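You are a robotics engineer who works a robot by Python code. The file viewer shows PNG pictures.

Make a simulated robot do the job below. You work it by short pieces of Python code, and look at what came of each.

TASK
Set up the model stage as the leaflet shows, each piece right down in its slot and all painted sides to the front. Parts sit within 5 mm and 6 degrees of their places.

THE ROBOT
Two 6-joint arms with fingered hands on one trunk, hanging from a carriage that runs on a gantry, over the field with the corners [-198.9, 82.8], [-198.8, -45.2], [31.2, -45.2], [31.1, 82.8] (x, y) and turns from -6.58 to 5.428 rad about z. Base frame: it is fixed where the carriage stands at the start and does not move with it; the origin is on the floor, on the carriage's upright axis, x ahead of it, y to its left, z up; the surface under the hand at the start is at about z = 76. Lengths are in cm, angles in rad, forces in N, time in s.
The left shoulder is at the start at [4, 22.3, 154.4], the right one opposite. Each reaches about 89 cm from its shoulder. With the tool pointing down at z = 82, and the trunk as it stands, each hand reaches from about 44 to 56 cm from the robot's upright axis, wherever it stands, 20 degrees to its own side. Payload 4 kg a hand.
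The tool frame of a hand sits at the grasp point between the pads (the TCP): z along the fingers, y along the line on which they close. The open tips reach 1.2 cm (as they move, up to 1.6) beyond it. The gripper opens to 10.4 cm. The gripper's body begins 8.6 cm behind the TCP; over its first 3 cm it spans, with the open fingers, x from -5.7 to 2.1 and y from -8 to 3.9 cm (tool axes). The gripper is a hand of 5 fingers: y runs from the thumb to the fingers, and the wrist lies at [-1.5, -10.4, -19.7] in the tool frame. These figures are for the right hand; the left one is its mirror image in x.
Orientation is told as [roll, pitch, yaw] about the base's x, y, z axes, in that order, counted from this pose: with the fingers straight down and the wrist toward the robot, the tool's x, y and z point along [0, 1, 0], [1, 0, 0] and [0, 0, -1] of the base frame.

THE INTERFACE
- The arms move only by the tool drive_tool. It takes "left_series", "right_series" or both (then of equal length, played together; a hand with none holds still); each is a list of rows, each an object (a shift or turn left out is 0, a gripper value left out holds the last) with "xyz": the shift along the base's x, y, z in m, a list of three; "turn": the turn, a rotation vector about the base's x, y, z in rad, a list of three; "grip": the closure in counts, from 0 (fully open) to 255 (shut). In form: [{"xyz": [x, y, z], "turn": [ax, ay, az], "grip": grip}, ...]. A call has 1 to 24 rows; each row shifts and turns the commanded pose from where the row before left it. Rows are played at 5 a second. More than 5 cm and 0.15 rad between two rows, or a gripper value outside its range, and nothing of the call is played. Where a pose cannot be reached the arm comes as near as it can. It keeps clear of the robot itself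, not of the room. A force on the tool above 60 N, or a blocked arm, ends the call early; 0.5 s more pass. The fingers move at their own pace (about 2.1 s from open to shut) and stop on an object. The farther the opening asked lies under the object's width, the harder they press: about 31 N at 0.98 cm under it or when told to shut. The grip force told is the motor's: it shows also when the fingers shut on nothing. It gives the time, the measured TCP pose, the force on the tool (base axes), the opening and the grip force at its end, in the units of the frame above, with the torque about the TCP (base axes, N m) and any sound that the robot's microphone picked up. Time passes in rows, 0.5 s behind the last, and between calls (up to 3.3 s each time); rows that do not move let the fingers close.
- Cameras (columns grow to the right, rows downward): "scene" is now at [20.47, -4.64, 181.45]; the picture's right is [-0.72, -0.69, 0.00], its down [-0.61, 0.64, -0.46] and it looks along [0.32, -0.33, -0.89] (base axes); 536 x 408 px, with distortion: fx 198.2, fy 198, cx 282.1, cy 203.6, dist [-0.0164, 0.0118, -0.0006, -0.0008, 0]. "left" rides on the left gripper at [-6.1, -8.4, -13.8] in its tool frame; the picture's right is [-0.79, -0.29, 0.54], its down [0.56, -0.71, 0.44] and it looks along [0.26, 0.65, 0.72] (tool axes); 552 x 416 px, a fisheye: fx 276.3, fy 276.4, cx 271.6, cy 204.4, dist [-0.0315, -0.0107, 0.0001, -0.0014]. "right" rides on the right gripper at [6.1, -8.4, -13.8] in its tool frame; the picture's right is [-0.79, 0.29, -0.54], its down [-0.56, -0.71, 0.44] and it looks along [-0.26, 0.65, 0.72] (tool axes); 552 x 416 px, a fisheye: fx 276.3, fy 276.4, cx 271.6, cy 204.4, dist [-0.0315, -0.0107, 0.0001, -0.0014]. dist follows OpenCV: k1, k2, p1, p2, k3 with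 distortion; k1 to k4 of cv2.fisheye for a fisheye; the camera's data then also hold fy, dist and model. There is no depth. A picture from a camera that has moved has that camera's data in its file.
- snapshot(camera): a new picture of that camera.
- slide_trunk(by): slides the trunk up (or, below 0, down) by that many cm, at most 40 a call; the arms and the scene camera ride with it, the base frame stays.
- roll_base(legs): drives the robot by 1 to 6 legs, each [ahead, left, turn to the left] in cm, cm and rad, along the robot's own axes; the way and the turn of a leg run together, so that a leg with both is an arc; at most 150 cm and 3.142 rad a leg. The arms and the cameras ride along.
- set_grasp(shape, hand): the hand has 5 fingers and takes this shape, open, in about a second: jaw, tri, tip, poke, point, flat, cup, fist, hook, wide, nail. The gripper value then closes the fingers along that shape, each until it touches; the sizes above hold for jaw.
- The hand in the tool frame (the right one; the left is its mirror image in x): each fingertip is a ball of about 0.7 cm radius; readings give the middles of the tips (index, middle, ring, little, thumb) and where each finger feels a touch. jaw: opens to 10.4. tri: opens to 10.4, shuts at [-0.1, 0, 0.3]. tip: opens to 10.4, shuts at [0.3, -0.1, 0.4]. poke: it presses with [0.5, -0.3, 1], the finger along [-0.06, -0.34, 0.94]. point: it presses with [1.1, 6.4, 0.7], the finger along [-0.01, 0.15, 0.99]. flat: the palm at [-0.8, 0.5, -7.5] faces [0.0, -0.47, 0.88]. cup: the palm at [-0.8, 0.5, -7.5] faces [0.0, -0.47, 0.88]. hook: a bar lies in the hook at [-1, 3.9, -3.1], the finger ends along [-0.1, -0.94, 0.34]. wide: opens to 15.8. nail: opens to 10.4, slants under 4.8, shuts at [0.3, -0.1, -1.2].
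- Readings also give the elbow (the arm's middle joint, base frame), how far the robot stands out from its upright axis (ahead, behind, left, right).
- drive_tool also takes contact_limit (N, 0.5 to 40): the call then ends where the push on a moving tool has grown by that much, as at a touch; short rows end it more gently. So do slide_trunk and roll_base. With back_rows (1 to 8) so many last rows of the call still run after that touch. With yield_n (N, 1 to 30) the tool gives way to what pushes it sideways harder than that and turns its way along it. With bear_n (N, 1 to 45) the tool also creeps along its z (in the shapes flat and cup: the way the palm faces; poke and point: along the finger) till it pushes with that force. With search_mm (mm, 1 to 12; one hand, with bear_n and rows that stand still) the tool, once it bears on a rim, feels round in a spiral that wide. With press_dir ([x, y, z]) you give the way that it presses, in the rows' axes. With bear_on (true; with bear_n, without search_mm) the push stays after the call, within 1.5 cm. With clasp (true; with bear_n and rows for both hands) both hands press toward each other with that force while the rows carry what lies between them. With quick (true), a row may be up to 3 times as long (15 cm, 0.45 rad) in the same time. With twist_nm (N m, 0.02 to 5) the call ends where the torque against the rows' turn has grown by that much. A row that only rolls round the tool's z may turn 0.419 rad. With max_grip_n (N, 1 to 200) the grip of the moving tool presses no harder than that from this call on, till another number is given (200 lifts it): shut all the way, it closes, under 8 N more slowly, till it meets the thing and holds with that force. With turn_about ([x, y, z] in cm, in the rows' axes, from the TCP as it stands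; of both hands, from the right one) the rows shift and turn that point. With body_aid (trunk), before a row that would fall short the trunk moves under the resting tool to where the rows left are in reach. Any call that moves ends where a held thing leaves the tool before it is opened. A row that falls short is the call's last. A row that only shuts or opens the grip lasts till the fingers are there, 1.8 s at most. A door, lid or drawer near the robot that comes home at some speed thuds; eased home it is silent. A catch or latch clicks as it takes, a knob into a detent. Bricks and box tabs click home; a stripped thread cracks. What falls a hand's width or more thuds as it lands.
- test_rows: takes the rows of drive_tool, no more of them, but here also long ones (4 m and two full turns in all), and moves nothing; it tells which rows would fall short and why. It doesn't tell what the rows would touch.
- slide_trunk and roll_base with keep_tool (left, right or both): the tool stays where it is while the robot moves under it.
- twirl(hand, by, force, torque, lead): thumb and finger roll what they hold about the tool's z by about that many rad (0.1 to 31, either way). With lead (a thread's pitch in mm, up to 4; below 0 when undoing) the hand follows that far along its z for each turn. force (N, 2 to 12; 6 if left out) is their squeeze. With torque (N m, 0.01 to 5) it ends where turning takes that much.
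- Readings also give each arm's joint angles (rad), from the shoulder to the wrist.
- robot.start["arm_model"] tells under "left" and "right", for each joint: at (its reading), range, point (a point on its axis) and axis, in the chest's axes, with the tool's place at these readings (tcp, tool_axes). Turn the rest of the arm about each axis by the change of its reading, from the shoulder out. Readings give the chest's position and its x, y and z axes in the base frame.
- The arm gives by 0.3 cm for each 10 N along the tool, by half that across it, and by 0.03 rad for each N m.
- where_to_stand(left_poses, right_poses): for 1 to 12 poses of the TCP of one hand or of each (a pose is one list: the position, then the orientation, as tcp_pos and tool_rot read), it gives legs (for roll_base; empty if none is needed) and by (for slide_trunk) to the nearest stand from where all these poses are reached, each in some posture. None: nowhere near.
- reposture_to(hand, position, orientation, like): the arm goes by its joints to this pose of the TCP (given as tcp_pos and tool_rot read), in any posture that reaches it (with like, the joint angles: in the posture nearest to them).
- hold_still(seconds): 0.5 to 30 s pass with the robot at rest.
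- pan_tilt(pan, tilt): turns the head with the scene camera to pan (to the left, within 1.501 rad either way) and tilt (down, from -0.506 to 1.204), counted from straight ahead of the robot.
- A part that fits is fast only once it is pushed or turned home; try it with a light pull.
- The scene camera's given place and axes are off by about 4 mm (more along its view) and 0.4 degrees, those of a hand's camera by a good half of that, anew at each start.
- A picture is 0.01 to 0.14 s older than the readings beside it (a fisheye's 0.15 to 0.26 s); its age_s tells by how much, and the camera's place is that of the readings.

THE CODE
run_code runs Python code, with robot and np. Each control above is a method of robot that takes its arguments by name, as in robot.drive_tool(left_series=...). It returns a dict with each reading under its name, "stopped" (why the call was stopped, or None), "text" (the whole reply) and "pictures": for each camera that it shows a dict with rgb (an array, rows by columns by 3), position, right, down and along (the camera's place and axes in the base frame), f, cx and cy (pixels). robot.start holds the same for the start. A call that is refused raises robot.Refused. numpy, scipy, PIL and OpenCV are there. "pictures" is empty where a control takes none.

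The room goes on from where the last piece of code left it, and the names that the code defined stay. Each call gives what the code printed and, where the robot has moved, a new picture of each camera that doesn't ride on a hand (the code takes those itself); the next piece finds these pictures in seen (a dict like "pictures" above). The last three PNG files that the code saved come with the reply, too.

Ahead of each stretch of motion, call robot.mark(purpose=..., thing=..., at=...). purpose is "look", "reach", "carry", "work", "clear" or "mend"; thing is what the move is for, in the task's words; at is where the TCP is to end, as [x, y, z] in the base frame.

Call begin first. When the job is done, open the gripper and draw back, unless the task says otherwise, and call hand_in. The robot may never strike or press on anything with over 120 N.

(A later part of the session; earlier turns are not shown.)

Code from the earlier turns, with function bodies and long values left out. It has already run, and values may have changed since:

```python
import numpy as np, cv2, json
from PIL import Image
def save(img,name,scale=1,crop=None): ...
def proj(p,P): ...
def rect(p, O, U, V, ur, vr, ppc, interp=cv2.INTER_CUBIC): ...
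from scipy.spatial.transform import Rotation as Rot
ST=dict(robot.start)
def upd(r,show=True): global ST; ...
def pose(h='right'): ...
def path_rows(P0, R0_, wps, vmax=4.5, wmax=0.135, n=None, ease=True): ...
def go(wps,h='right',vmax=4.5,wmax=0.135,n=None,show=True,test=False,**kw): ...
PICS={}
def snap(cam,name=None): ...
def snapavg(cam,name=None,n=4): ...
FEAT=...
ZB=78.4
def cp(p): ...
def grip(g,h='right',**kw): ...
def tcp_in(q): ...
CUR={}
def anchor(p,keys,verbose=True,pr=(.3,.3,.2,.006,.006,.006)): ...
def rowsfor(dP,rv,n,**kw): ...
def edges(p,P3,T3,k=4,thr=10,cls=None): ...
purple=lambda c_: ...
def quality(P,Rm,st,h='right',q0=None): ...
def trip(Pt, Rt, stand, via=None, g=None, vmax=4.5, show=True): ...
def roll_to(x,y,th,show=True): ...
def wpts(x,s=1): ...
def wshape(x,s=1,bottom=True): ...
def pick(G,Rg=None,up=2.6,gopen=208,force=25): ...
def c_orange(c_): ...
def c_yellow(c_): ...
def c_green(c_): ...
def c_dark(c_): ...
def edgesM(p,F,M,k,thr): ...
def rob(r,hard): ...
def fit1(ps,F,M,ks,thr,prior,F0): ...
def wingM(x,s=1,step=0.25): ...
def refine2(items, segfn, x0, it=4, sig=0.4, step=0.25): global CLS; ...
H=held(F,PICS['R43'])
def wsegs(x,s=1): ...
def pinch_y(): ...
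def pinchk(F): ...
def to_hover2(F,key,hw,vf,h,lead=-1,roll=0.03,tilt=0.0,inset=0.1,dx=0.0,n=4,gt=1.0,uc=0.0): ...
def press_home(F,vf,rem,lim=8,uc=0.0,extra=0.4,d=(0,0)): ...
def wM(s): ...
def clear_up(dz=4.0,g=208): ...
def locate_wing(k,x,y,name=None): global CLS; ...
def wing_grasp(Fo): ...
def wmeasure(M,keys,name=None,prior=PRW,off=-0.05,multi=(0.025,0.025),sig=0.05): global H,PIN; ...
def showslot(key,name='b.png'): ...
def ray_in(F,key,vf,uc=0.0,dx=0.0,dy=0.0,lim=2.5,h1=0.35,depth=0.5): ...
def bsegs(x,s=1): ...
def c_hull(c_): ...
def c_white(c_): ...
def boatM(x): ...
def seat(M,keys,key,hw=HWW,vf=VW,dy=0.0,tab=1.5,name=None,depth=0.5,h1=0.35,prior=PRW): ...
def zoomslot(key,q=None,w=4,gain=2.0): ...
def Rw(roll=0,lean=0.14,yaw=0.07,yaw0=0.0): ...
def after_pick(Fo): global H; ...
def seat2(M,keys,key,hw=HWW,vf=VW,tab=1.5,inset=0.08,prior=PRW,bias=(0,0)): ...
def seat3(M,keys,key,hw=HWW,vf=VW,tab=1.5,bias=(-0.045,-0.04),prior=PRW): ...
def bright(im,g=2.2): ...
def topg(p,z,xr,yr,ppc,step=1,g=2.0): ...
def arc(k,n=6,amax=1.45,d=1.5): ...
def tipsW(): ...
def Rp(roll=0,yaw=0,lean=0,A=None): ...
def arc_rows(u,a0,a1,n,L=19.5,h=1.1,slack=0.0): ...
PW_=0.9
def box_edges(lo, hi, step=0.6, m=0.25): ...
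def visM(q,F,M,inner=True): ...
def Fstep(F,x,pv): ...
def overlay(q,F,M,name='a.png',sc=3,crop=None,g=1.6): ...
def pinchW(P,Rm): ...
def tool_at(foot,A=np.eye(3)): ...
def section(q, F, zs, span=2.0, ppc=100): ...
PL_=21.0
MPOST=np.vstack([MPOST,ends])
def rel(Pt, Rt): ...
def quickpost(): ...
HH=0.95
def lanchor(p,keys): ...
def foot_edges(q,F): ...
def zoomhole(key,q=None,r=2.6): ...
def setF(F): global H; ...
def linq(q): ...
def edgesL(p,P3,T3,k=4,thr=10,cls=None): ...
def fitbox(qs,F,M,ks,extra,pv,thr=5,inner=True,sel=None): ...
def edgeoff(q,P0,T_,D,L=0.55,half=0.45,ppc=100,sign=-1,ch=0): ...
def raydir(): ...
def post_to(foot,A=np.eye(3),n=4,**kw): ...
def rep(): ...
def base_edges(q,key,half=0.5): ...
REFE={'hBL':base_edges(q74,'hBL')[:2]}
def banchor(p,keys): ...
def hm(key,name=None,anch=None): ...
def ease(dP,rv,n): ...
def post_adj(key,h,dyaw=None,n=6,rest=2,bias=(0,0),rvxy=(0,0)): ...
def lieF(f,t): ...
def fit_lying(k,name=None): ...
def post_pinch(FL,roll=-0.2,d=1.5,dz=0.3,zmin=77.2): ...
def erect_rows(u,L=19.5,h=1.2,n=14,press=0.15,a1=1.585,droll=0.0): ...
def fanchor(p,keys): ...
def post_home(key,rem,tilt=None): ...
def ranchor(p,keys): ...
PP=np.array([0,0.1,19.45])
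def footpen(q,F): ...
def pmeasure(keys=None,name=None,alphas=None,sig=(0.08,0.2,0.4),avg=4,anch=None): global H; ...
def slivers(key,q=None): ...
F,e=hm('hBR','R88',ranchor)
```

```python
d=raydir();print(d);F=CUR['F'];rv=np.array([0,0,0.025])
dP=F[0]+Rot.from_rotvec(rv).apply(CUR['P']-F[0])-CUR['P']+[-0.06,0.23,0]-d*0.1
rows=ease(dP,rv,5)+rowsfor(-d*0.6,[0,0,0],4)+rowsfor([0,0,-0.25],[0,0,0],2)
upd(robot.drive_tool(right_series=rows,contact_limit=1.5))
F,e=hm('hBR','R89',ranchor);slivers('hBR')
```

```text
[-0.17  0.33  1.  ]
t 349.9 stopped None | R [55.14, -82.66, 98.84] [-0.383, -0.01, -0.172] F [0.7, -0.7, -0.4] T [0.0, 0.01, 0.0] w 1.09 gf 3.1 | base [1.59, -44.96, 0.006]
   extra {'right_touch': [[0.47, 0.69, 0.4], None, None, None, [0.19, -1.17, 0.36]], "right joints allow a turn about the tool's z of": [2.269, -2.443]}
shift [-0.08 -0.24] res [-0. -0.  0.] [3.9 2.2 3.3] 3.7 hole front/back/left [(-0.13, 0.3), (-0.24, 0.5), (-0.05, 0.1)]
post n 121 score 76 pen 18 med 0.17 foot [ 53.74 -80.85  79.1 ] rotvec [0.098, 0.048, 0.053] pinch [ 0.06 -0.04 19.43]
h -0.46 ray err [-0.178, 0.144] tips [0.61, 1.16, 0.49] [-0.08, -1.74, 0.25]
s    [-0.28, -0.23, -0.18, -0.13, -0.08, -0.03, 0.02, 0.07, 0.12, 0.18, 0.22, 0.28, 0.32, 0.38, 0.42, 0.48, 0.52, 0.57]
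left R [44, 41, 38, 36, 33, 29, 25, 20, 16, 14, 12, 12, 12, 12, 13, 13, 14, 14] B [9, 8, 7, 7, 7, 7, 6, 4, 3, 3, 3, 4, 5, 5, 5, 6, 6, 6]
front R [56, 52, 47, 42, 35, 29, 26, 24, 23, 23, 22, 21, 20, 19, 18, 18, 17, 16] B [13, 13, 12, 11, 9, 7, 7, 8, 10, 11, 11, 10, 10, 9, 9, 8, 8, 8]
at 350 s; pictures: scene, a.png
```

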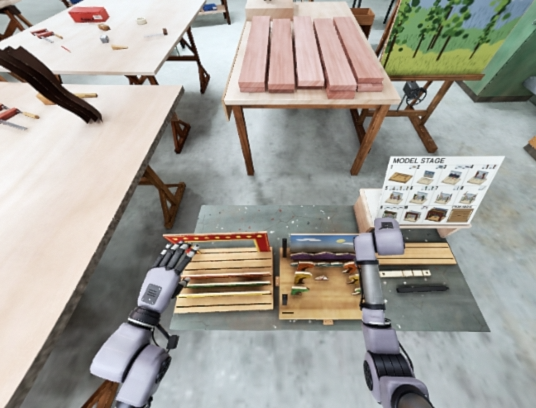

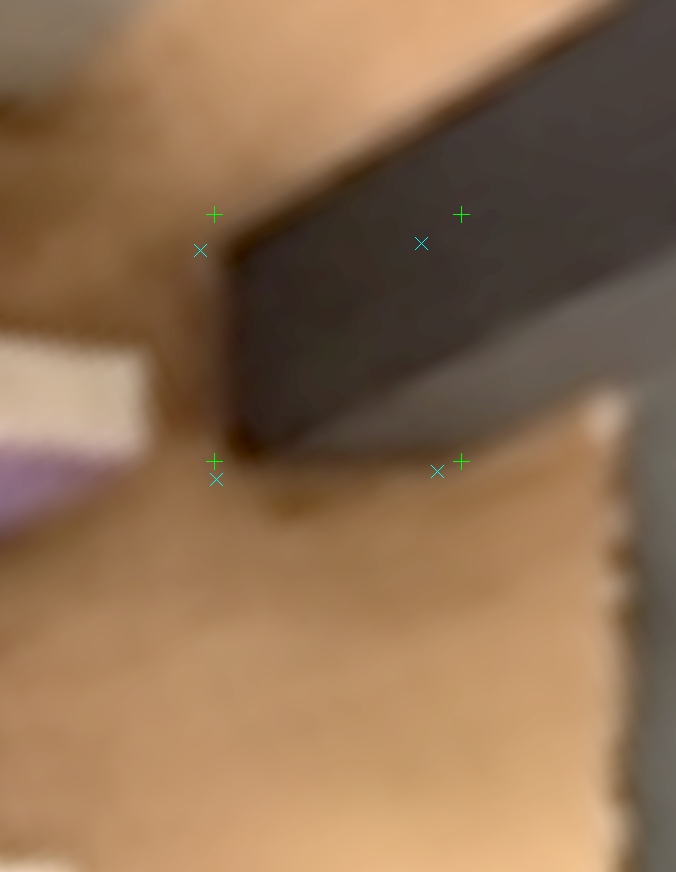

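```python
z0=pose()[0][2]
post_home('hBR',2.05,tilt=(0.073,0.04))
print('went down',z0-pose()[0][2])
p=snap('right','R90');save(p['rgb'],'a.png',2)
```

```text
t 352.3 stopped stopped in row 10 (right hand): the force on the tool changed by as much as was asked; the commanded pose now lies on the row's line, as far along as the tool got | R [54.44, -81.36, 97.46] [-0.441, -0.066, -0.17] F [0.4, 0.6, -0.2] T [0.0, 0.01, 0.01] w 1.13 gf 2.8 | base [1.59, -44.96, 0.006]
   extra {'right_touch': [[0.52, 0.59, 0.51], [-1.18, 0.61, -2.63], None, None, [0.13, -1.12, 0.28]], "right joints allow a turn about the tool's z of": [2.443, -2.793], 'stopped in row 10 (right hand)': "the force on the tool changed by as much as was asked; the commanded pose now lies on the row's line, as far along as the tool got"}
went down 1.3800000000000097
at 352 s; pictures: scene, a.png
```

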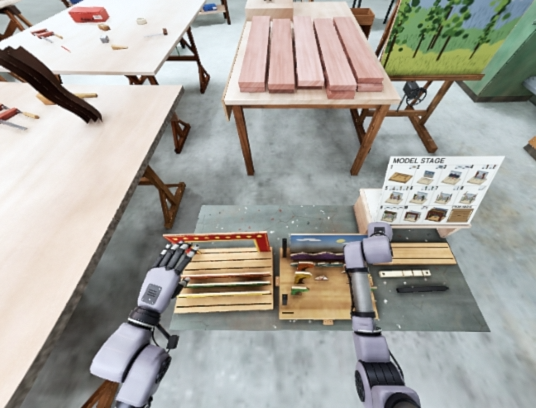

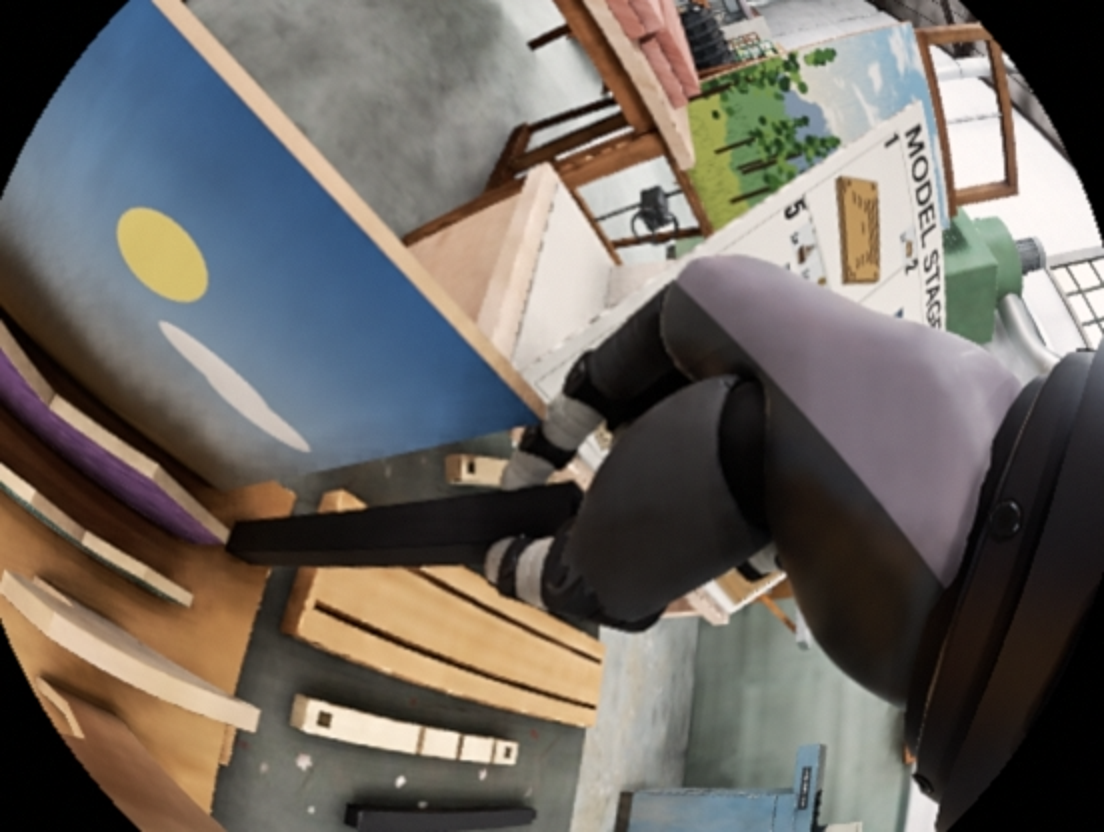

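```python
z0=pose()[0][2]
upd(robot.drive_tool(right_series=rowsfor([-0.45,0.0,0],[-0.015,0,0],2)+rowsfor([0,0,-1.1],[0,0,0],5),contact_limit=2.5))
print('went down',z0-pose()[0][2])
p=snap('right','R91');save(p['rgb'],'a.png',2)
```

```text
t 353.8 stopped stopped in row 5 (right hand): the force on the tool changed by as much as was asked; the commanded pose now lies on the row's line, as far along as the tool got | R [54.04, -81.33, 97.32] [-0.463, -0.067, -0.168] F [0.3, 1.0, -1.6] T [-0.01, 0.01, 0.02] w 1.13 gf 2.2 | base [1.59, -44.96, 0.006]
   extra {'right_touch': [[0.58, 0.71, 0.41], [-1.3, 0.54, -2.7], None, None, [0.15, -1.07, 0.24]], "right joints allow a turn about the tool's z of": [2.443, -2.967], 'stopped in row 5 (right hand)': "the force on the tool changed by as much as was asked; the commanded pose now lies on the row's line, as far along as the tool got"}
went down 0.14000000000000057
at 354 s; pictures: scene, a.png
```

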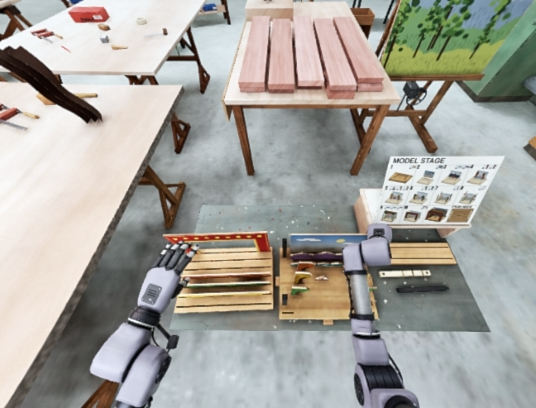

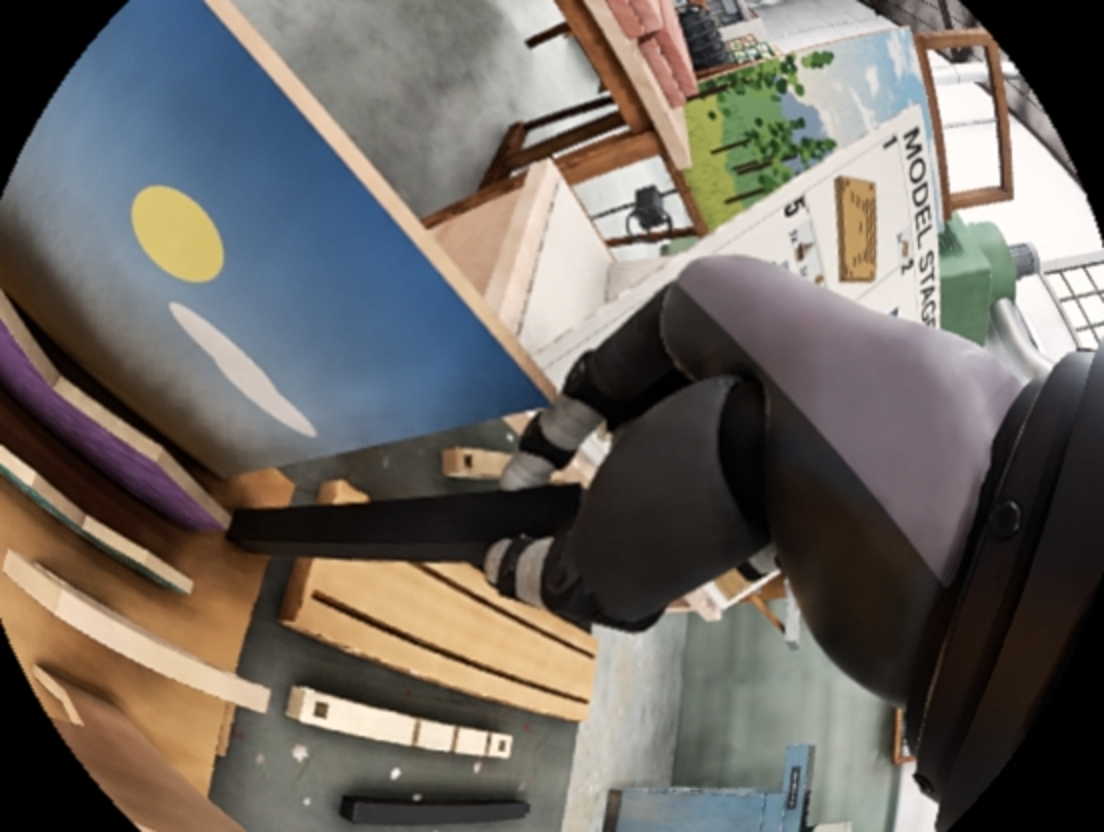

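```python
P,Rm=pose()
robot.mark(purpose='clear',thing='third black post',at=(P+[0,-1,5.5]).round(1).tolist())
upd(robot.drive_tool(right_series=[{'xyz':[0,-0.002,0.0],'grip':196},{},{}]))
p=snapavg('right','R92',4)
c=(200,215,320,315)
save(bright(np.vstack([np.hstack([PICS[k]['rgb'][c[1]:c[3],c[0]:c[2]] for k in('R87','R91')]),np.hstack([PICS[k]['rgb'][c[1]:c[3],c[0]:c[2]] for k in('R92','R83')])]),2.5),'a.png',4)
```

```text
t 354.9 stopped None | R [53.9, -81.56, 97.51] [-0.464, -0.069, -0.169] F [-0.6, 0.7, 2.6] T [-0.05, -0.04, -0.01] w 2.04 gf 0.0 | base [1.59, -44.96, 0.006]
   extra {'left_mean force': [0.06, 0.04, -0.52], 'right_mean force': [-0.5, 1.12, 0.47], 'right_touch': [None, [-1.17, 0.45, -2.71], None, None, None], "right joints allow a turn about the tool's z of": [2.443, -2.967]}
at 355 s; pictures: scene, a.png
```

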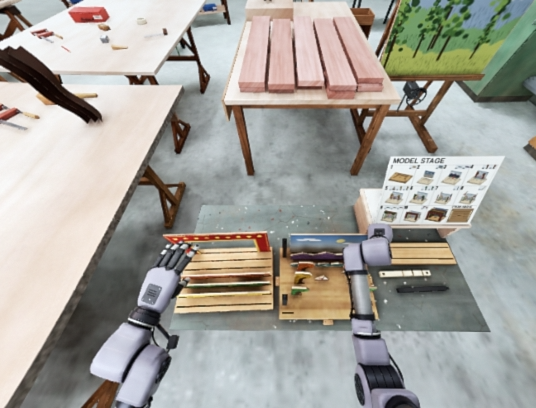

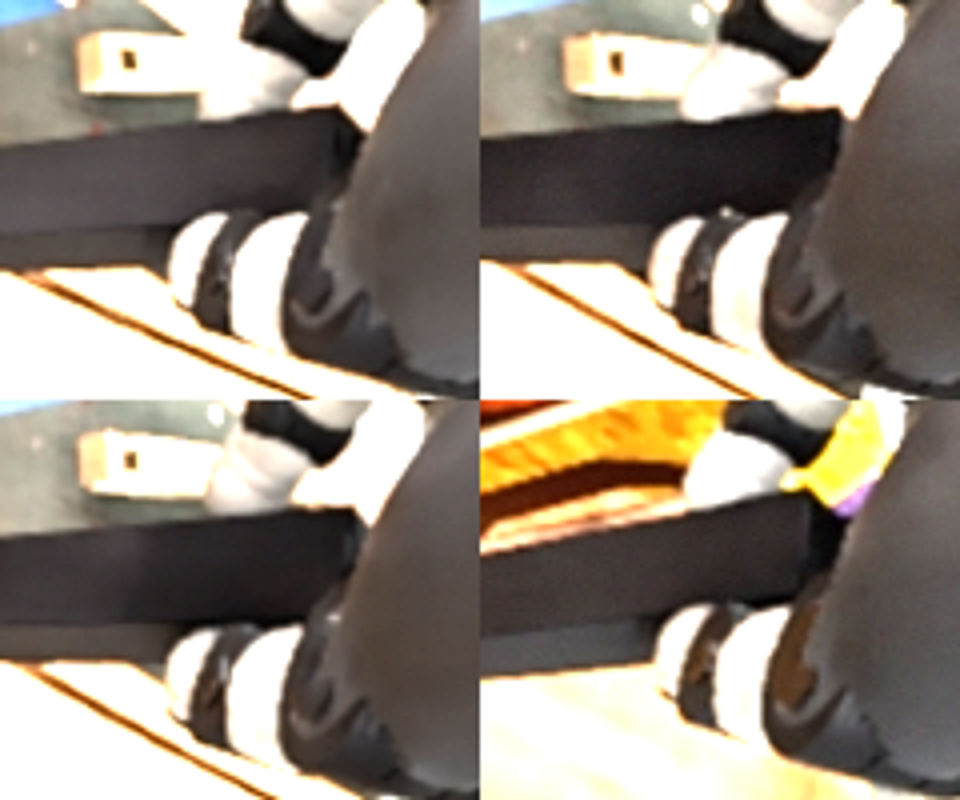

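```python
upd(robot.drive_tool(right_series=rowsfor([0,0.25,1.0],[0,0,0],2)+rowsfor([-0.3,-0.6,4.0],[0,0,0],2)))
p=snapavg('right','R93',4);save(bright(p['rgb'],1.5),'a.png',2)
```

```text
t 356.2 stopped None | R [53.8, -81.98, 102.4] [-0.463, -0.068, -0.169] F [0.8, -0.9, 0.0] T [-0.01, -0.04, 0.0] w 2.04 gf 0.2 | base [1.59, -44.96, 0.006]
   extra {"right joints allow a turn about the tool's z of": [2.094, -1.745]}
at 356 s; pictures: scene, a.png
```

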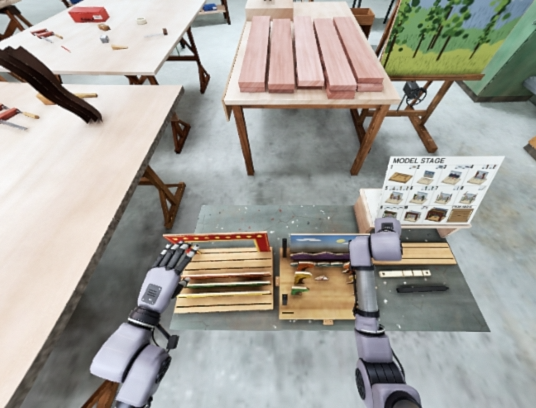

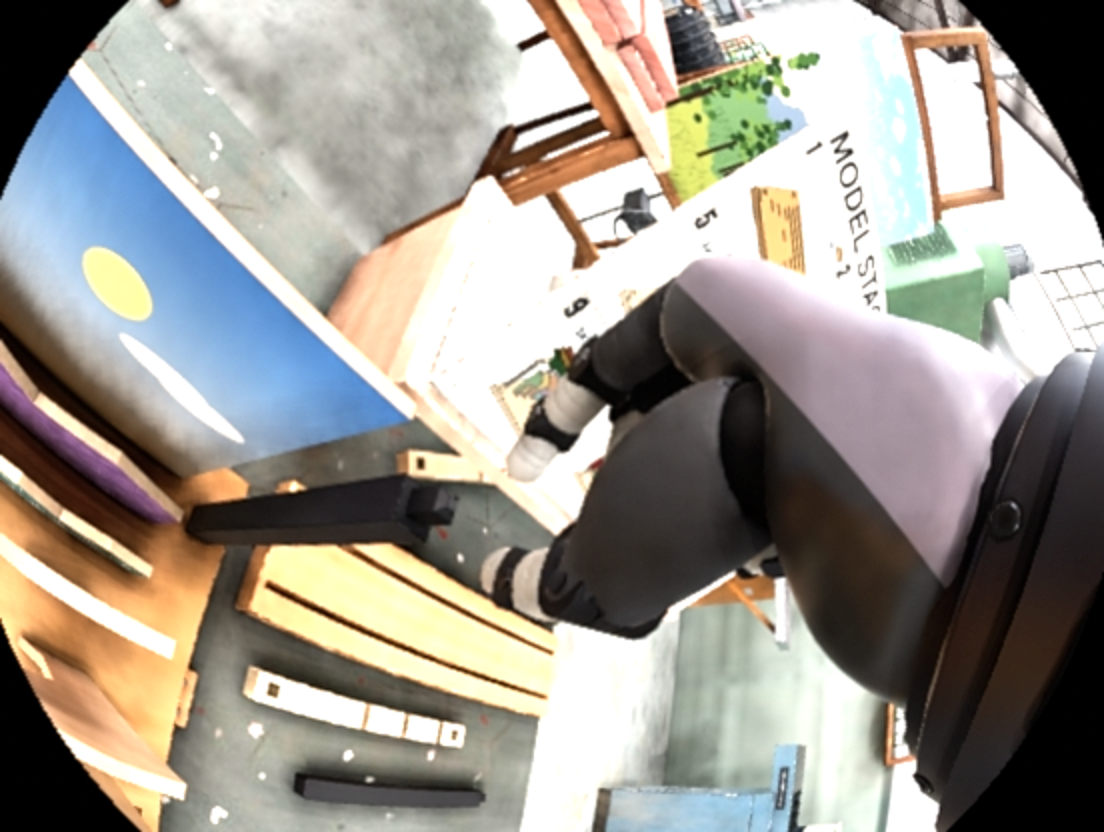

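```python
MST=box_edges([-PW_,-PW_,0],[PW_,PW_,PL_]);MST=MST[MST[:,2]>3.5];ends=MST[abs(MST[:,5])<0.5]
TEN=box_edges([-.5,-.5,21],[.5,.5,22.2],m=0.2);TEN=TEN[TEN[:,2]>21.05]
MST=np.vstack([MST,ends,ends,TEN])
def fit_standing(key,qs,name=None,zs=(-3,-2.6,-2.2,-1.8,-1.4,-1.0)):
    x,y=FEAT[key][:2]
    def extra(G_):
        c=G_[0]+G_[1][:,2]*(ZB-G_[0][2])/G_[1][2,2];v=Rot.from_matrix(G_[1]).as_rotvec()
        return np.r_[(c[:2]-[x,y])/0.08,v/np.array([.03,.03,.02])]
    st_=[(np.array([x,y,ZB+z]),Rot.from_rotvec([a,b_,0]).as_matrix()) for z in zs for a in(-.03,0,.03) for b_ in(-.03,0,.03)]
    out=sorted((fitbox(qs,G_,MST,(5,2,2),extra,np.array([0,0,2.5]),thr=3) for G_ in st_),key=lambda o:-o[1])
    for o in out[:4]: print(key,'score',round(o[1]),'n',o[3],'depth',round(ZB-o[0][0][2],2),'rv',Rot.from_matrix(o[0][1]).as_rotvec().round(3).tolist(),'shoulder',(o[0][0]+21*o[0][1][:,2]).round(2))
    F=out[0][0]
    if name:
        uv=proj(qs[0],(F[0]+21*F[1][:,2])[None])[0].astype(int);overlay(qs[0],F,MST,name,sc=8,crop=(max(0,uv[0]-55),max(0,uv[1]-35),uv[0]+45,uv[1]+35),g=3)
    return F
fit_standing('hBR',[ranchor(PICS['R93'],['hBR'])],'a.png')
fit_standing('hBL',[anchor(PICS['R83'],['pL','hFR','pR'])],'b.png')
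fit_standing('hBL',[anchor(PICS['R79'],['hFL','hFR','pR'])],'c.png');
```

```text
shift [-0.15 -0.21] res [-0.02 -0.    0.01] [4.1 2.5 2.5] 3.3 hole front/back/left [(-0.22, 0.4), (-0.29, 0.6), (-0.32, 0.3)]
hBR score 99 n 184 depth 2.11 rv [-0.004, -0.005, 0.034] shoulder [ 53.69 -80.7   98.46]
hBR score 98 n 187 depth 2.05 rv [-0.007, -0.008, 0.033] shoulder [ 53.66 -80.65  98.52]
hBR score 95 n 188 depth 2.0 rv [-0.01, -0.009, 0.033] shoulder [ 53.64 -80.62  98.57]
hBR score 95 n 178 depth 1.91 rv [-0.007, -0.007, 0.041] shoulder [ 53.66 -80.65  98.66]
anchor n 60 med 0.14 shift [-0.04  0.05  0.12] mrad [-2.6  0.8 -2.3]
hBL score 115 n 188 depth 1.85 rv [0.001, 0.007, -0.014] shoulder [ 53.92 -45.16  98.72]
hBL score 113 n 184 depth 1.89 rv [0.004, 0.014, -0.013] shoulder [ 54.05 -45.21  98.68]
hBL score 108 n 192 depth 1.7 rv [-0.018, -0.042, -0.024] shoulder [ 53.02 -44.79  98.84]
hBL score 108 n 192 depth 1.7 rv [-0.017, -0.04, -0.024] shoulder [ 53.05 -44.8   98.85]
anchor n 50 med 0.19 shift [-0.02  0.03 -0.04] mrad [-1.9  3.  -1.4]
hBL score 110 n 174 depth 2.13 rv [-0.002, -0.0, -0.008] shoulder [ 53.84 -45.11  98.44]
hBL score 109 n 184 depth 0.82 rv [0.001, 0.017, -0.011] shoulder [ 54.22 -45.22  99.74]
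hBL score 107 n 177 depth 0.82 rv [0.0, 0.014, -0.012] shoulder [ 54.16 -45.2   99.74]
hBL score 107 n 174 depth 2.14 rv [-0.003, -0.001, -0.008] shoulder [ 53.84 -45.11  98.43]
at 356 s; pictures: a.png, b.png, c.png
```

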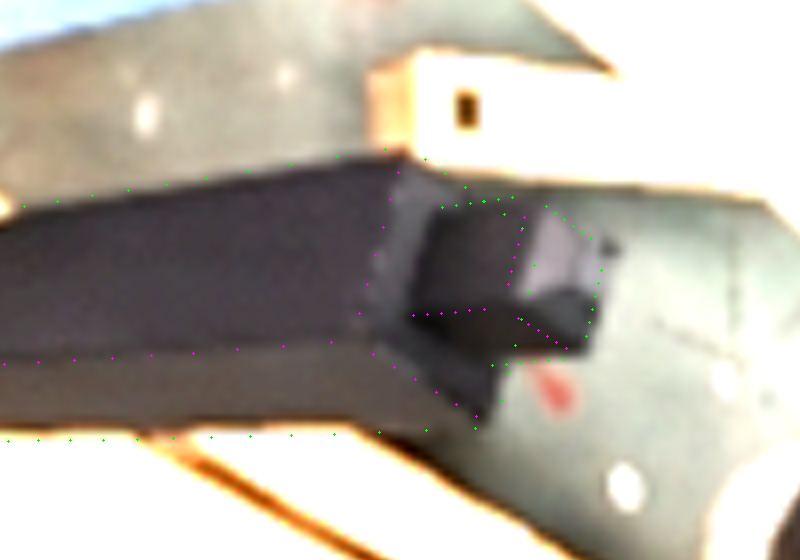

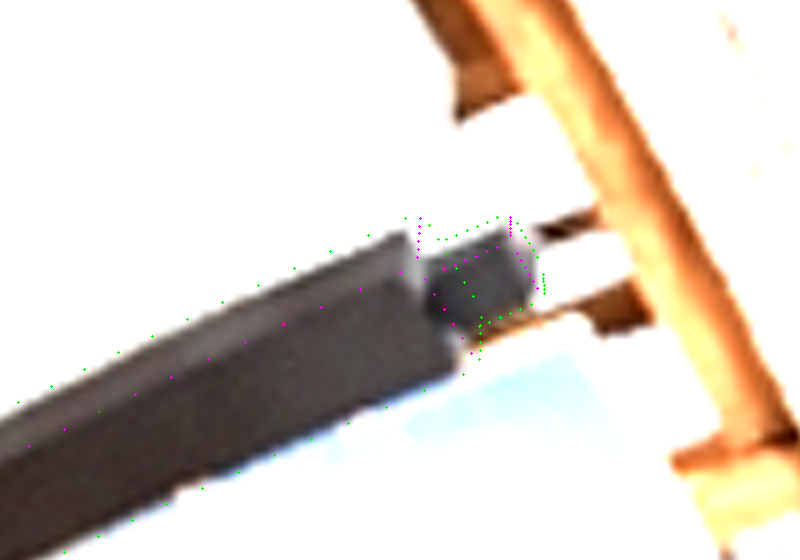

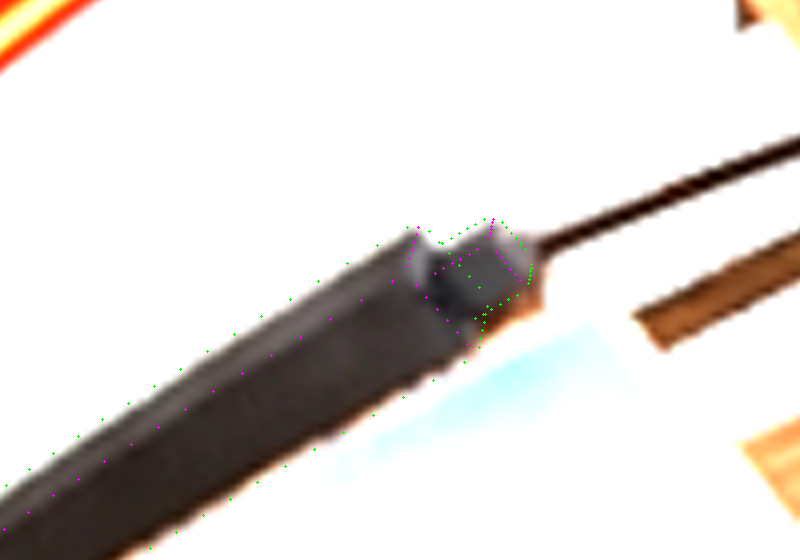

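```python
def arc2(k,n=7,a1=1.44):
    return arc(k,n,a1)
for cz in (143.4,141,139,137,135):
    out=[]
    for x in (-8,-5,-3,-1,1.6,4,7,10):
        best=None
        for r0 in(-0.15,-0.25,-0.35):
            q=None;ss=[]
            for i,P in enumerate(arc2(4)):
                s_,q=quality(P,Rp(r0+(-0.35-r0)*i/6,0.03),[x,-44.9,cz,0],q0=q);ss.append(s_)
            for P,r_ in(([38,-92,101],-0.36),([34.7,-83,100.5],-0.38),([34,-81,97],-0.46)):
                s_,q=quality(P,Rp(r_,-0.04),[x,-44.9,cz,0],q0=q);ss.append(s_)
            if best is None or min(ss)>best[1]: best=(x,round(float(min(ss)),2),r0,int(np.argmin(ss)))
        out.append(best)
    print(cz,out)
```

```text
143.4 [(-8, -3.54, -0.35, 0), (-5, -2.15, -0.35, 0), (-3, -1.3, -0.35, 0), (-1, -0.51, -0.35, 0), (1.6, 0.61, -0.35, 0), (4, 0.7, -0.25, 0), (7, 0.83, -0.25, 1), (10, -0.16, -0.35, 7)]
141 [(-8, -1.99, -0.35, 0), (-5, -0.57, -0.35, 0), (-3, 0.45, -0.35, 0), (-1, 0.81, -0.35, 0), (1.6, 0.96, -0.25, 8), (4, 0.73, -0.15, 8), (7, -0.41, -0.35, 7), (10, -1.68, -0.35, 5)]
139 [(-8, -0.73, -0.35, 0), (-5, 0.62, -0.35, 0), (-3, 0.93, -0.35, 0), (-1, 0.99, -0.25, 8), (1.6, 0.69, -0.15, 8), (4, -0.32, -0.35, 5), (7, -1.86, -0.35, 5), (10, -3.2, -0.35, 5)]
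137 [(-8, 0.5, -0.35, 0), (-5, 1.02, -0.35, 0), (-3, 1.0, -0.25, 8), (-1, 0.74, -0.15, 8), (1.6, -5.22, -0.35, 9), (4, -1.7, -0.35, 5), (7, -3.27, -0.35, 5), (10, -4.65, -0.35, 5)]
135 [(-8, 0.93, -0.35, 0), (-5, 1.06, -0.25, 8), (-3, 0.78, -0.15, 8), (-1, -3.0, -0.15, 9), (1.6, -1.58, -0.35, 5), (4, -3.0, -0.35, 5), (7, -4.61, -0.35, 5), (10, -6.03, -0.35, 5)]
at 356 s; pictures: none, as the robot has not moved
```

```python
robot.mark(purpose='reach',thing='fourth black post',at=[39.8,-114.4,77.8])
Rg=Rp(-0.35,0.035)
wps=[(np.array([50,-90,101.0]),Rg),(np.array([42,-107,87.0]),Rg),(np.array([39.85,-114.5,80.5]),Rg)]
t=robot.test_rows(right_series=path_rows(*pose(),wps+[(np.array([39.85,-114.5,77.6]),Rg)],4.5,0.135,None))['text'];print(t)
if t.startswith('every'):
    go(wps);p=snapavg('right','R94',3)
    Image.fromarray(topg(cp(p),78.0,(36,50),(-120,-88),34)).save('a.png');print(tipsW()[[0,4]],ST['right_fingertips'],ST['chest position'])
```

```text
every row is in reach
right fingertips at the last pose, as now bent (base frame): [[41.7, -114.2, 77.1], [39.1, -113.7, 82.4], [38.5, -114.9, 83.7], [37.9, -116.1, 84.8], [37.8, -114.3, 77.2]]
t 359.0 stopped None | R [39.66, -114.35, 80.59] [-0.337, -0.087, -0.128] F [0.2, 0.5, -0.2] T [-0.04, -0.01, 0.02] w 2.03 gf 0.0 | base [1.59, -44.96, 0.006]
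   extra {"right joints allow a turn about the tool's z of": [0.0, 0.0]}
[[  41.6  -114.08   80.03]
 [  37.65 -114.19   80.11]] [[0.72, 1.83, 0.51], [-1.04, -0.26, -4.73], [-2.61, -0.63, -5.56], [-4.14, -0.98, -6.23], [0.01, -2.05, 0.32]] [1.33, -44.76, 143.43]
at 359 s; pictures: scene, a.png
```

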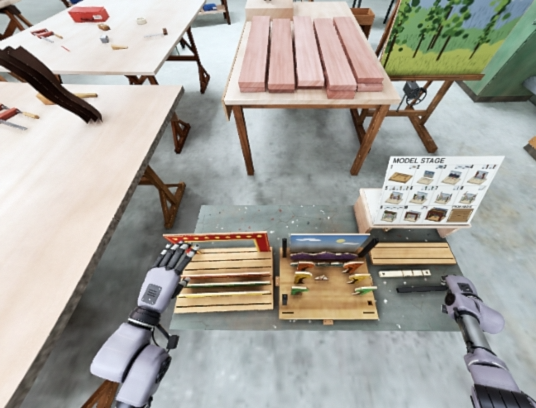

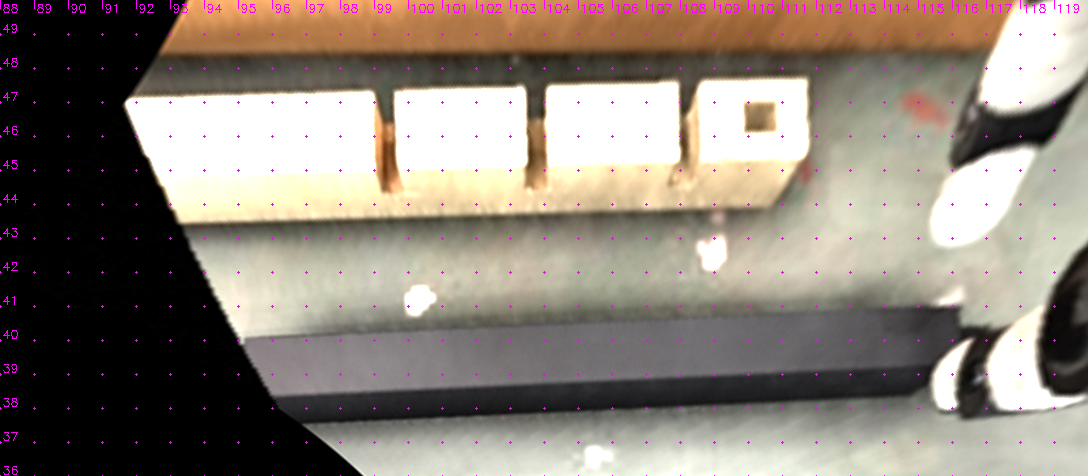

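```python
FL=lieF((39.15,-95.2),(40.15,-116.2));FL=(FL[0]-[0,0,0.35],FL[1])
r=post_pinch(FL,roll=-0.35)
assert not r['stopped']
robot.mark(purpose='carry',thing='fourth black post to the front right hole',at=[34.3,-83,100.5])
rows=erect_rows(FL[1][:2,2],n=12,press=0.0,a1=1.46,droll=-0.02)
t=robot.test_rows(right_series=rows+rowsfor([-1,1,4.5],[0,0,0],3))['text'];print(t)
if t.startswith('every'):
    upd(robot.drive_tool(right_series=rows))
    TOUCH=[];PP=np.array([0.0,0.1,19.45])
    F=pmeasure(None,'R95',alphas=np.arange(1.35,1.6,0.04),sig=(0.15,0.3,0.1));overlay(CUR['q'],F,MPOST,sc=2)
```

```text
pinch at [  40.08 -114.68   77.25]
t 360.6 stopped None | R [40.13, -114.81, 78.49] [-0.342, -0.086, -0.111] F [-0.7, 0.4, -0.3] T [0.03, 0.02, -0.01] w 2.03 gf 0.0 | base [1.59, -44.96, 0.006]
   extra {'right hand out of reach, approached as far as the arm can': 'row 4 (row 4: the arm is stretched; short by 0.5 cm and 0.0 rad)', "right joints allow a turn about the tool's z of": [0.0, 0.0]}
t 361.6 stopped None | R [40.12, -114.82, 78.49] [-0.343, -0.087, -0.111] F [0.5, -0.5, 0.0] T [0.04, 0.02, 0.02] w 1.09 gf 2.6 | base [1.59, -44.96, 0.006]
   extra {'left_mean force': [-0.29, 0.29, -0.09], 'right_mean force': [-0.17, 0.07, 0.49], 'right_touch': [[0.56, 0.69, 0.56], None, None, None, [0.13, -1.04, 0.59]], "right joints allow a turn about the tool's z of": [0.0, 0.0]}
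[0.63, 1.18, 0.51] [0.05, -1.61, 0.33] [[0.56, 0.69, 0.56], None, None, None, [0.13, -1.04, 0.59]]
every row is in reach
right fingertips at the last pose, as now bent (base frame): [[39.6, -95.2, 100.8], [37.7, -94.5, 106.3], [37.1, -95.7, 107.6], [36.5, -96.9, 108.7], [36.8, -95.4, 100.9]]
t 362.6 stopped stopped in row 3 (right hand): the held thing left the tool; the commanded pose is now the measured one | R [40.15, -114.57, 80.52] [-0.336, -0.081, -0.11] F [0.1, -0.3, -0.2] T [0.0, 0.02, 0.01] w 0.0 gf 0.0 | base [1.6, -44.96, 0.006]
   extra {"right joints allow a turn about the tool's z of": [0.0, 0.0], 'stopped in row 3 (right hand)': 'the held thing left the tool; the commanded pose is now the measured one'}
post n 46 score 16 pen 0 med 0.51 foot [  37.64 -114.01   60.67] rotvec [0.023, 0.106, 0.155] pinch [ 0.24 -0.15 19.47]
at 363 s; pictures: scene, a.png
```

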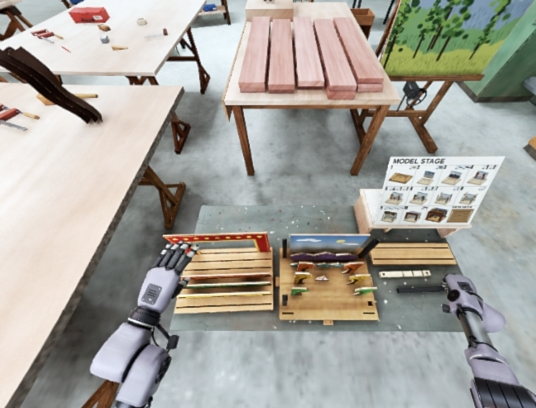

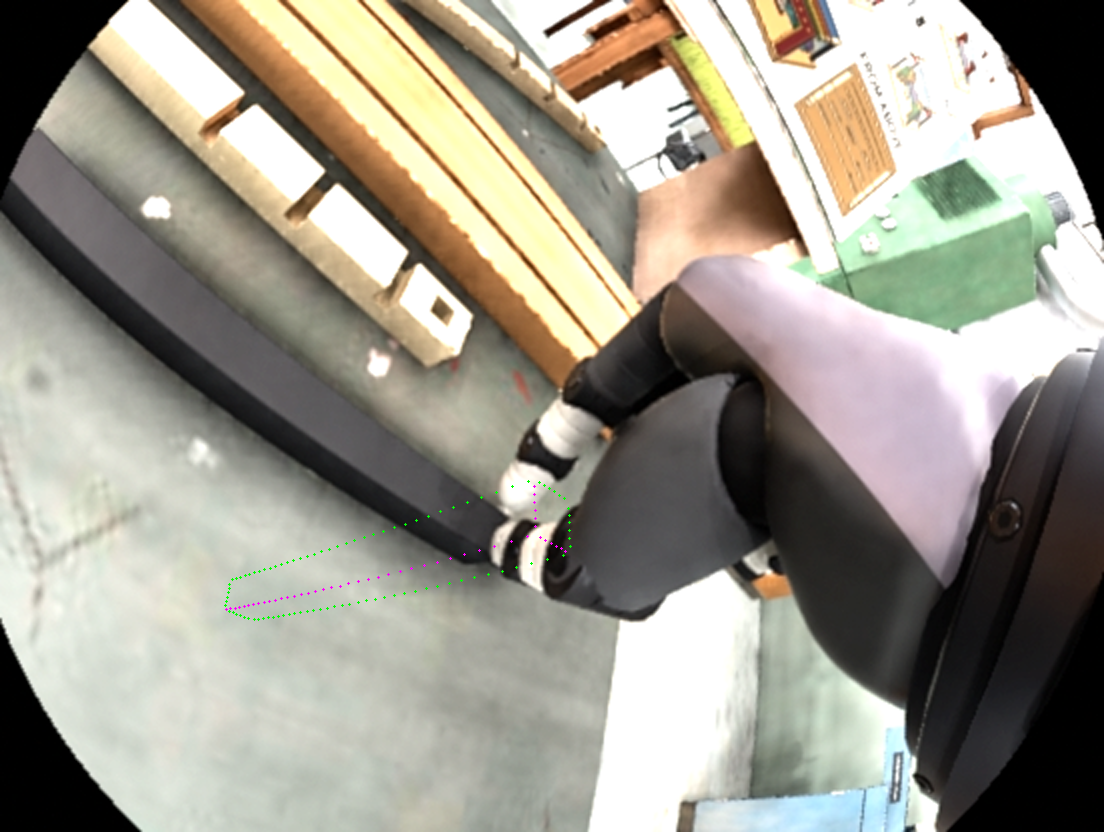

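```python
robot.mark(purpose='mend',thing='fourth black post',at=[40.1,-114.8,77.7])
grip(192)
upd(robot.slide_trunk(by=-2.6,keep_tool='right'))
p=snapavg('right','R96',3)
Image.fromarray(topg(cp(p),78.0,(36,50),(-120,-88),34)).save('a.png');print(tipsW()[[0,4]],ST['right_fingertips'],ST['chest position'])
```

```text
t 363.6 stopped None | R [40.18, -114.66, 80.48] [-0.337, -0.08, -0.111] F [0.2, 0.0, -1.1] T [-0.02, 0.04, 0.01] w 2.62 gf 0.0 | base [1.59, -44.96, 0.006]
   extra {'left_mean force': [-0.04, 0.01, -0.04], 'right_mean force': [0.12, 0.36, -0.18], "right joints allow a turn about the tool's z of": [0.0, 0.0]}
t 364.8 stopped None | R [40.17, -114.67, 80.5] [-0.337, -0.08, -0.111] F [0.4, -0.8, -0.6] T [-0.02, -0.01, 0.0] w 2.67 gf 0.0 | base [1.59, -44.96, 0.006]
[[  42.21 -114.41   80.04]
 [  38.04 -114.5    80.07]] [[0.66, 1.96, 0.42], [-1.02, -0.25, -4.67], [-2.61, -0.74, -5.57], [-4.11, -1.08, -6.18], [0.02, -2.16, 0.27]] [1.29, -44.71, 140.94]
at 365 s; pictures: scene, a.png
```

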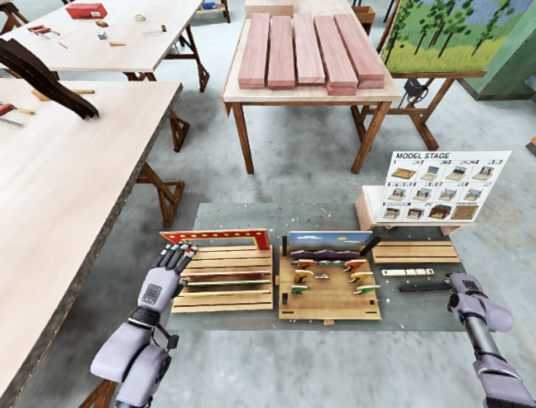

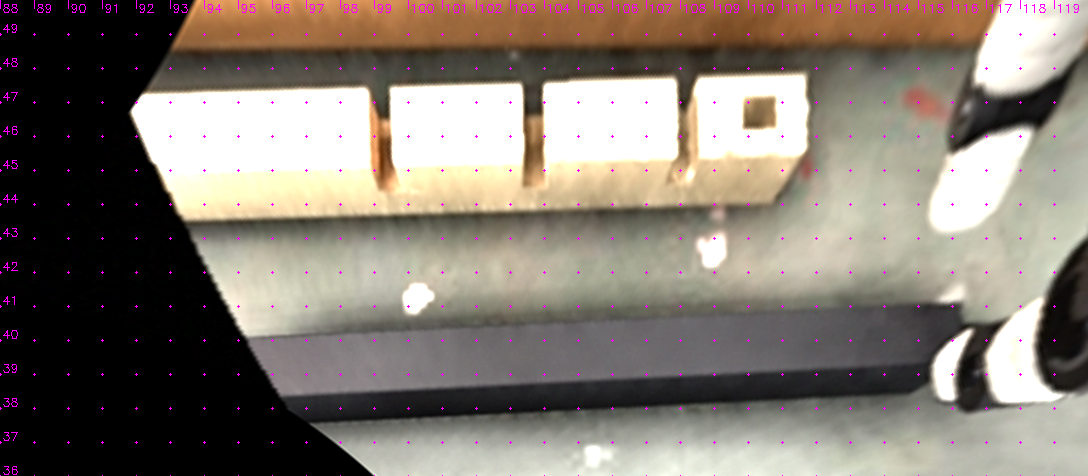

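```python
FL=lieF((39.2,-95.2),(40.22,-116.2));FL=(FL[0]-[0,0,0.35],FL[1])
r=post_pinch(FL,roll=-0.35)
assert not r['stopped'] and pose()[0][2]<77.95
robot.mark(purpose='carry',thing='fourth black post to the front right hole',at=[34.3,-83,100.5])
rows=erect_rows(FL[1][:2,2],n=12,press=0.0,a1=1.46,droll=-0.02)
t=robot.test_rows(right_series=rows+rowsfor([-1,1,4.5],[0,0,0],3)+rowsfor([-4,13,-0.5],[0,0,0],4))['text'];print(t)
if t.startswith('every'):
    upd(robot.drive_tool(right_series=rows))
    TOUCH=[];PP=np.array([0.0,0.1,19.45])
    F=pmeasure(None,'R97',alphas=np.arange(1.35,1.6,0.04),sig=(0.15,0.3,0.1));overlay(CUR['q'],F,MPOST,sc=2)
```

```text
pinch at [  40.15 -114.68   77.25]
t 366.4 stopped None | R [40.27, -114.83, 77.64] [-0.342, -0.091, -0.111] F [-1.2, -0.1, 0.1] T [0.02, 0.02, -0.02] w 2.67 gf 0.0 | base [1.59, -44.96, 0.006]
   extra {"right joints allow a turn about the tool's z of": [0.0, 0.0]}
t 367.5 stopped None | R [40.15, -114.88, 77.66] [-0.341, -0.088, -0.111] F [0.1, 0.1, 0.3] T [0.0, 0.01, 0.01] w 1.7 gf 2.0 | base [1.59, -44.96, 0.006]
   extra {'left_mean force': [-0.13, 0.03, 0.22], 'right_mean force': [-0.09, 0.17, 0.14], 'right_touch': [[0.67, 0.81, 0.42], None, None, None, [0.1, -0.82, 0.29]], "right joints allow a turn about the tool's z of": [0.0, 0.0]}
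[0.68, 1.52, 0.4] [-0.02, -1.49, 0.29] [[0.67, 0.81, 0.42], None, None, None, [0.1, -0.82, 0.29]]
every row is in reach
right fingertips at the last pose, as now bent (base frame): [[35.8, -82.1, 99.5], [33.6, -81.5, 104.9], [32.9, -82.7, 106.2], [32.4, -83.9, 107.3], [32.8, -82.4, 99.6]]
t 370.4 stopped None | R [39.14, -96.34, 95.94] [-0.359, -0.09, -0.11] F [-0.4, 0.2, 0.1] T [-0.01, 0.02, -0.01] w 1.52 gf 2.3 | base [1.59, -44.96, 0.006]
   extra {'right_touch': [[0.58, 0.89, 0.41], None, None, None, [0.2, -0.78, 0.3]], "right joints allow a turn about the tool's z of": [2.269, -2.094]}
post n 118 score 90 pen 11 med 0.14 foot [ 39.05 -93.9   76.2 ] rotvec [0.117, 0.01, 0.041] pinch [-0.13  0.01 19.38]
at 370 s; pictures: scene, a.png
```

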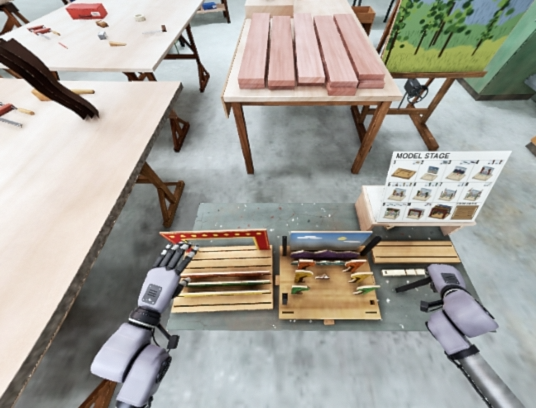

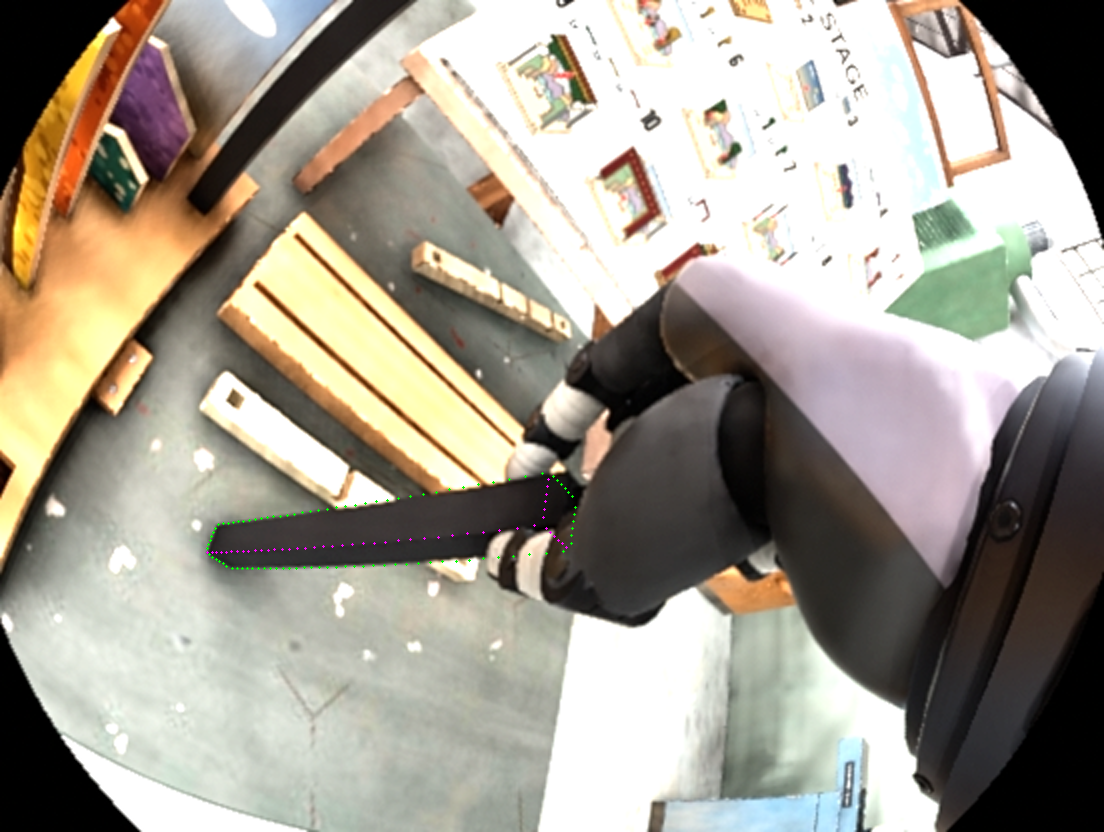

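```python
REFE['hFR']=(np.array([0.05]*3),0.0)
P,Rm=pose();m=P+Rm@np.mean(np.array(ST['right_fingertips'])[[0,4]],0)
rv=np.array([-0.02,0.03,-0.04]);Rt=Rot.from_rotvec(rv).as_matrix()@Rm;off=Rt@Rm.T@(P-m)
mt=np.r_[FEAT['hFR'][:2],ZB+1.0]+[-0.65,0.7,0]+Rot.from_rotvec([0.09,0.035,0]).apply([0,0.05,19.45])
wps=[(P+[-0.8,1.0,4.6],Rot.from_rotvec(rv*0.4).as_matrix()@Rm),(np.array([35.0,-88.5,100.9]),Rt),(mt+off,Rt)]
rows=path_rows(P,Rm,wps,2.8,0.135,12);t=robot.test_rows(right_series=rows)['text'];print(mt+off,t)
assert t.startswith('every')
upd(robot.drive_tool(right_series=rows+[{}]*5))
TOUCH=[];PP=np.array([0,0.05,19.45]);F,e=hm('hFR','R98',fanchor);_=foot_edges(CUR['q'],F)
```

```text
[ 33.86 -81.96 100.43] every row is in reach
right fingertips at the last pose, as now bent (base frame): [[35.4, -81.7, 99.9], [33.5, -80.9, 105.6], [32.9, -82.1, 106.9], [32.4, -83.2, 108.1], [32.4, -81.9, 100.1]]
t 373.9 stopped None | R [34.01, -81.98, 100.5] [-0.38, -0.065, -0.142] F [-0.1, 0.0, -0.5] T [0.02, 0.04, -0.03] w 1.46 gf 2.1 | base [1.59, -44.96, 0.006]
   extra {'left_mean force': [0.2, -0.08, -0.15], 'right_mean force': [0.0, -0.15, -0.34], 'right_touch': [[0.59, 0.93, 0.39], None, None, None, [0.09, -0.76, 0.33]], "right joints allow a turn about the tool's z of": [1.92, -1.92]}
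shift [-0.05 -0.19] y by edge/slot 0.03 -0.03 slot w 0.68 hole front/back/left [(-0.09, 2.2), (-0.05, 1.6), (0.02, 2.2)]
post n 116 score 86 pen 2 med 0.16 foot [ 33.47 -80.42  80.61] rotvec [0.086, 0.027, 0.005] pinch [-0.01  0.1  19.46]
h 1.05 ray err [-0.134, 0.002] tips [0.73, 1.42, 0.49] [-0.02, -1.49, 0.29]
foot edges 0.003 -0.024 g 2.1 2.1 yaw res 0.019 -0.026
at 374 s; pictures: scene, a.png
```

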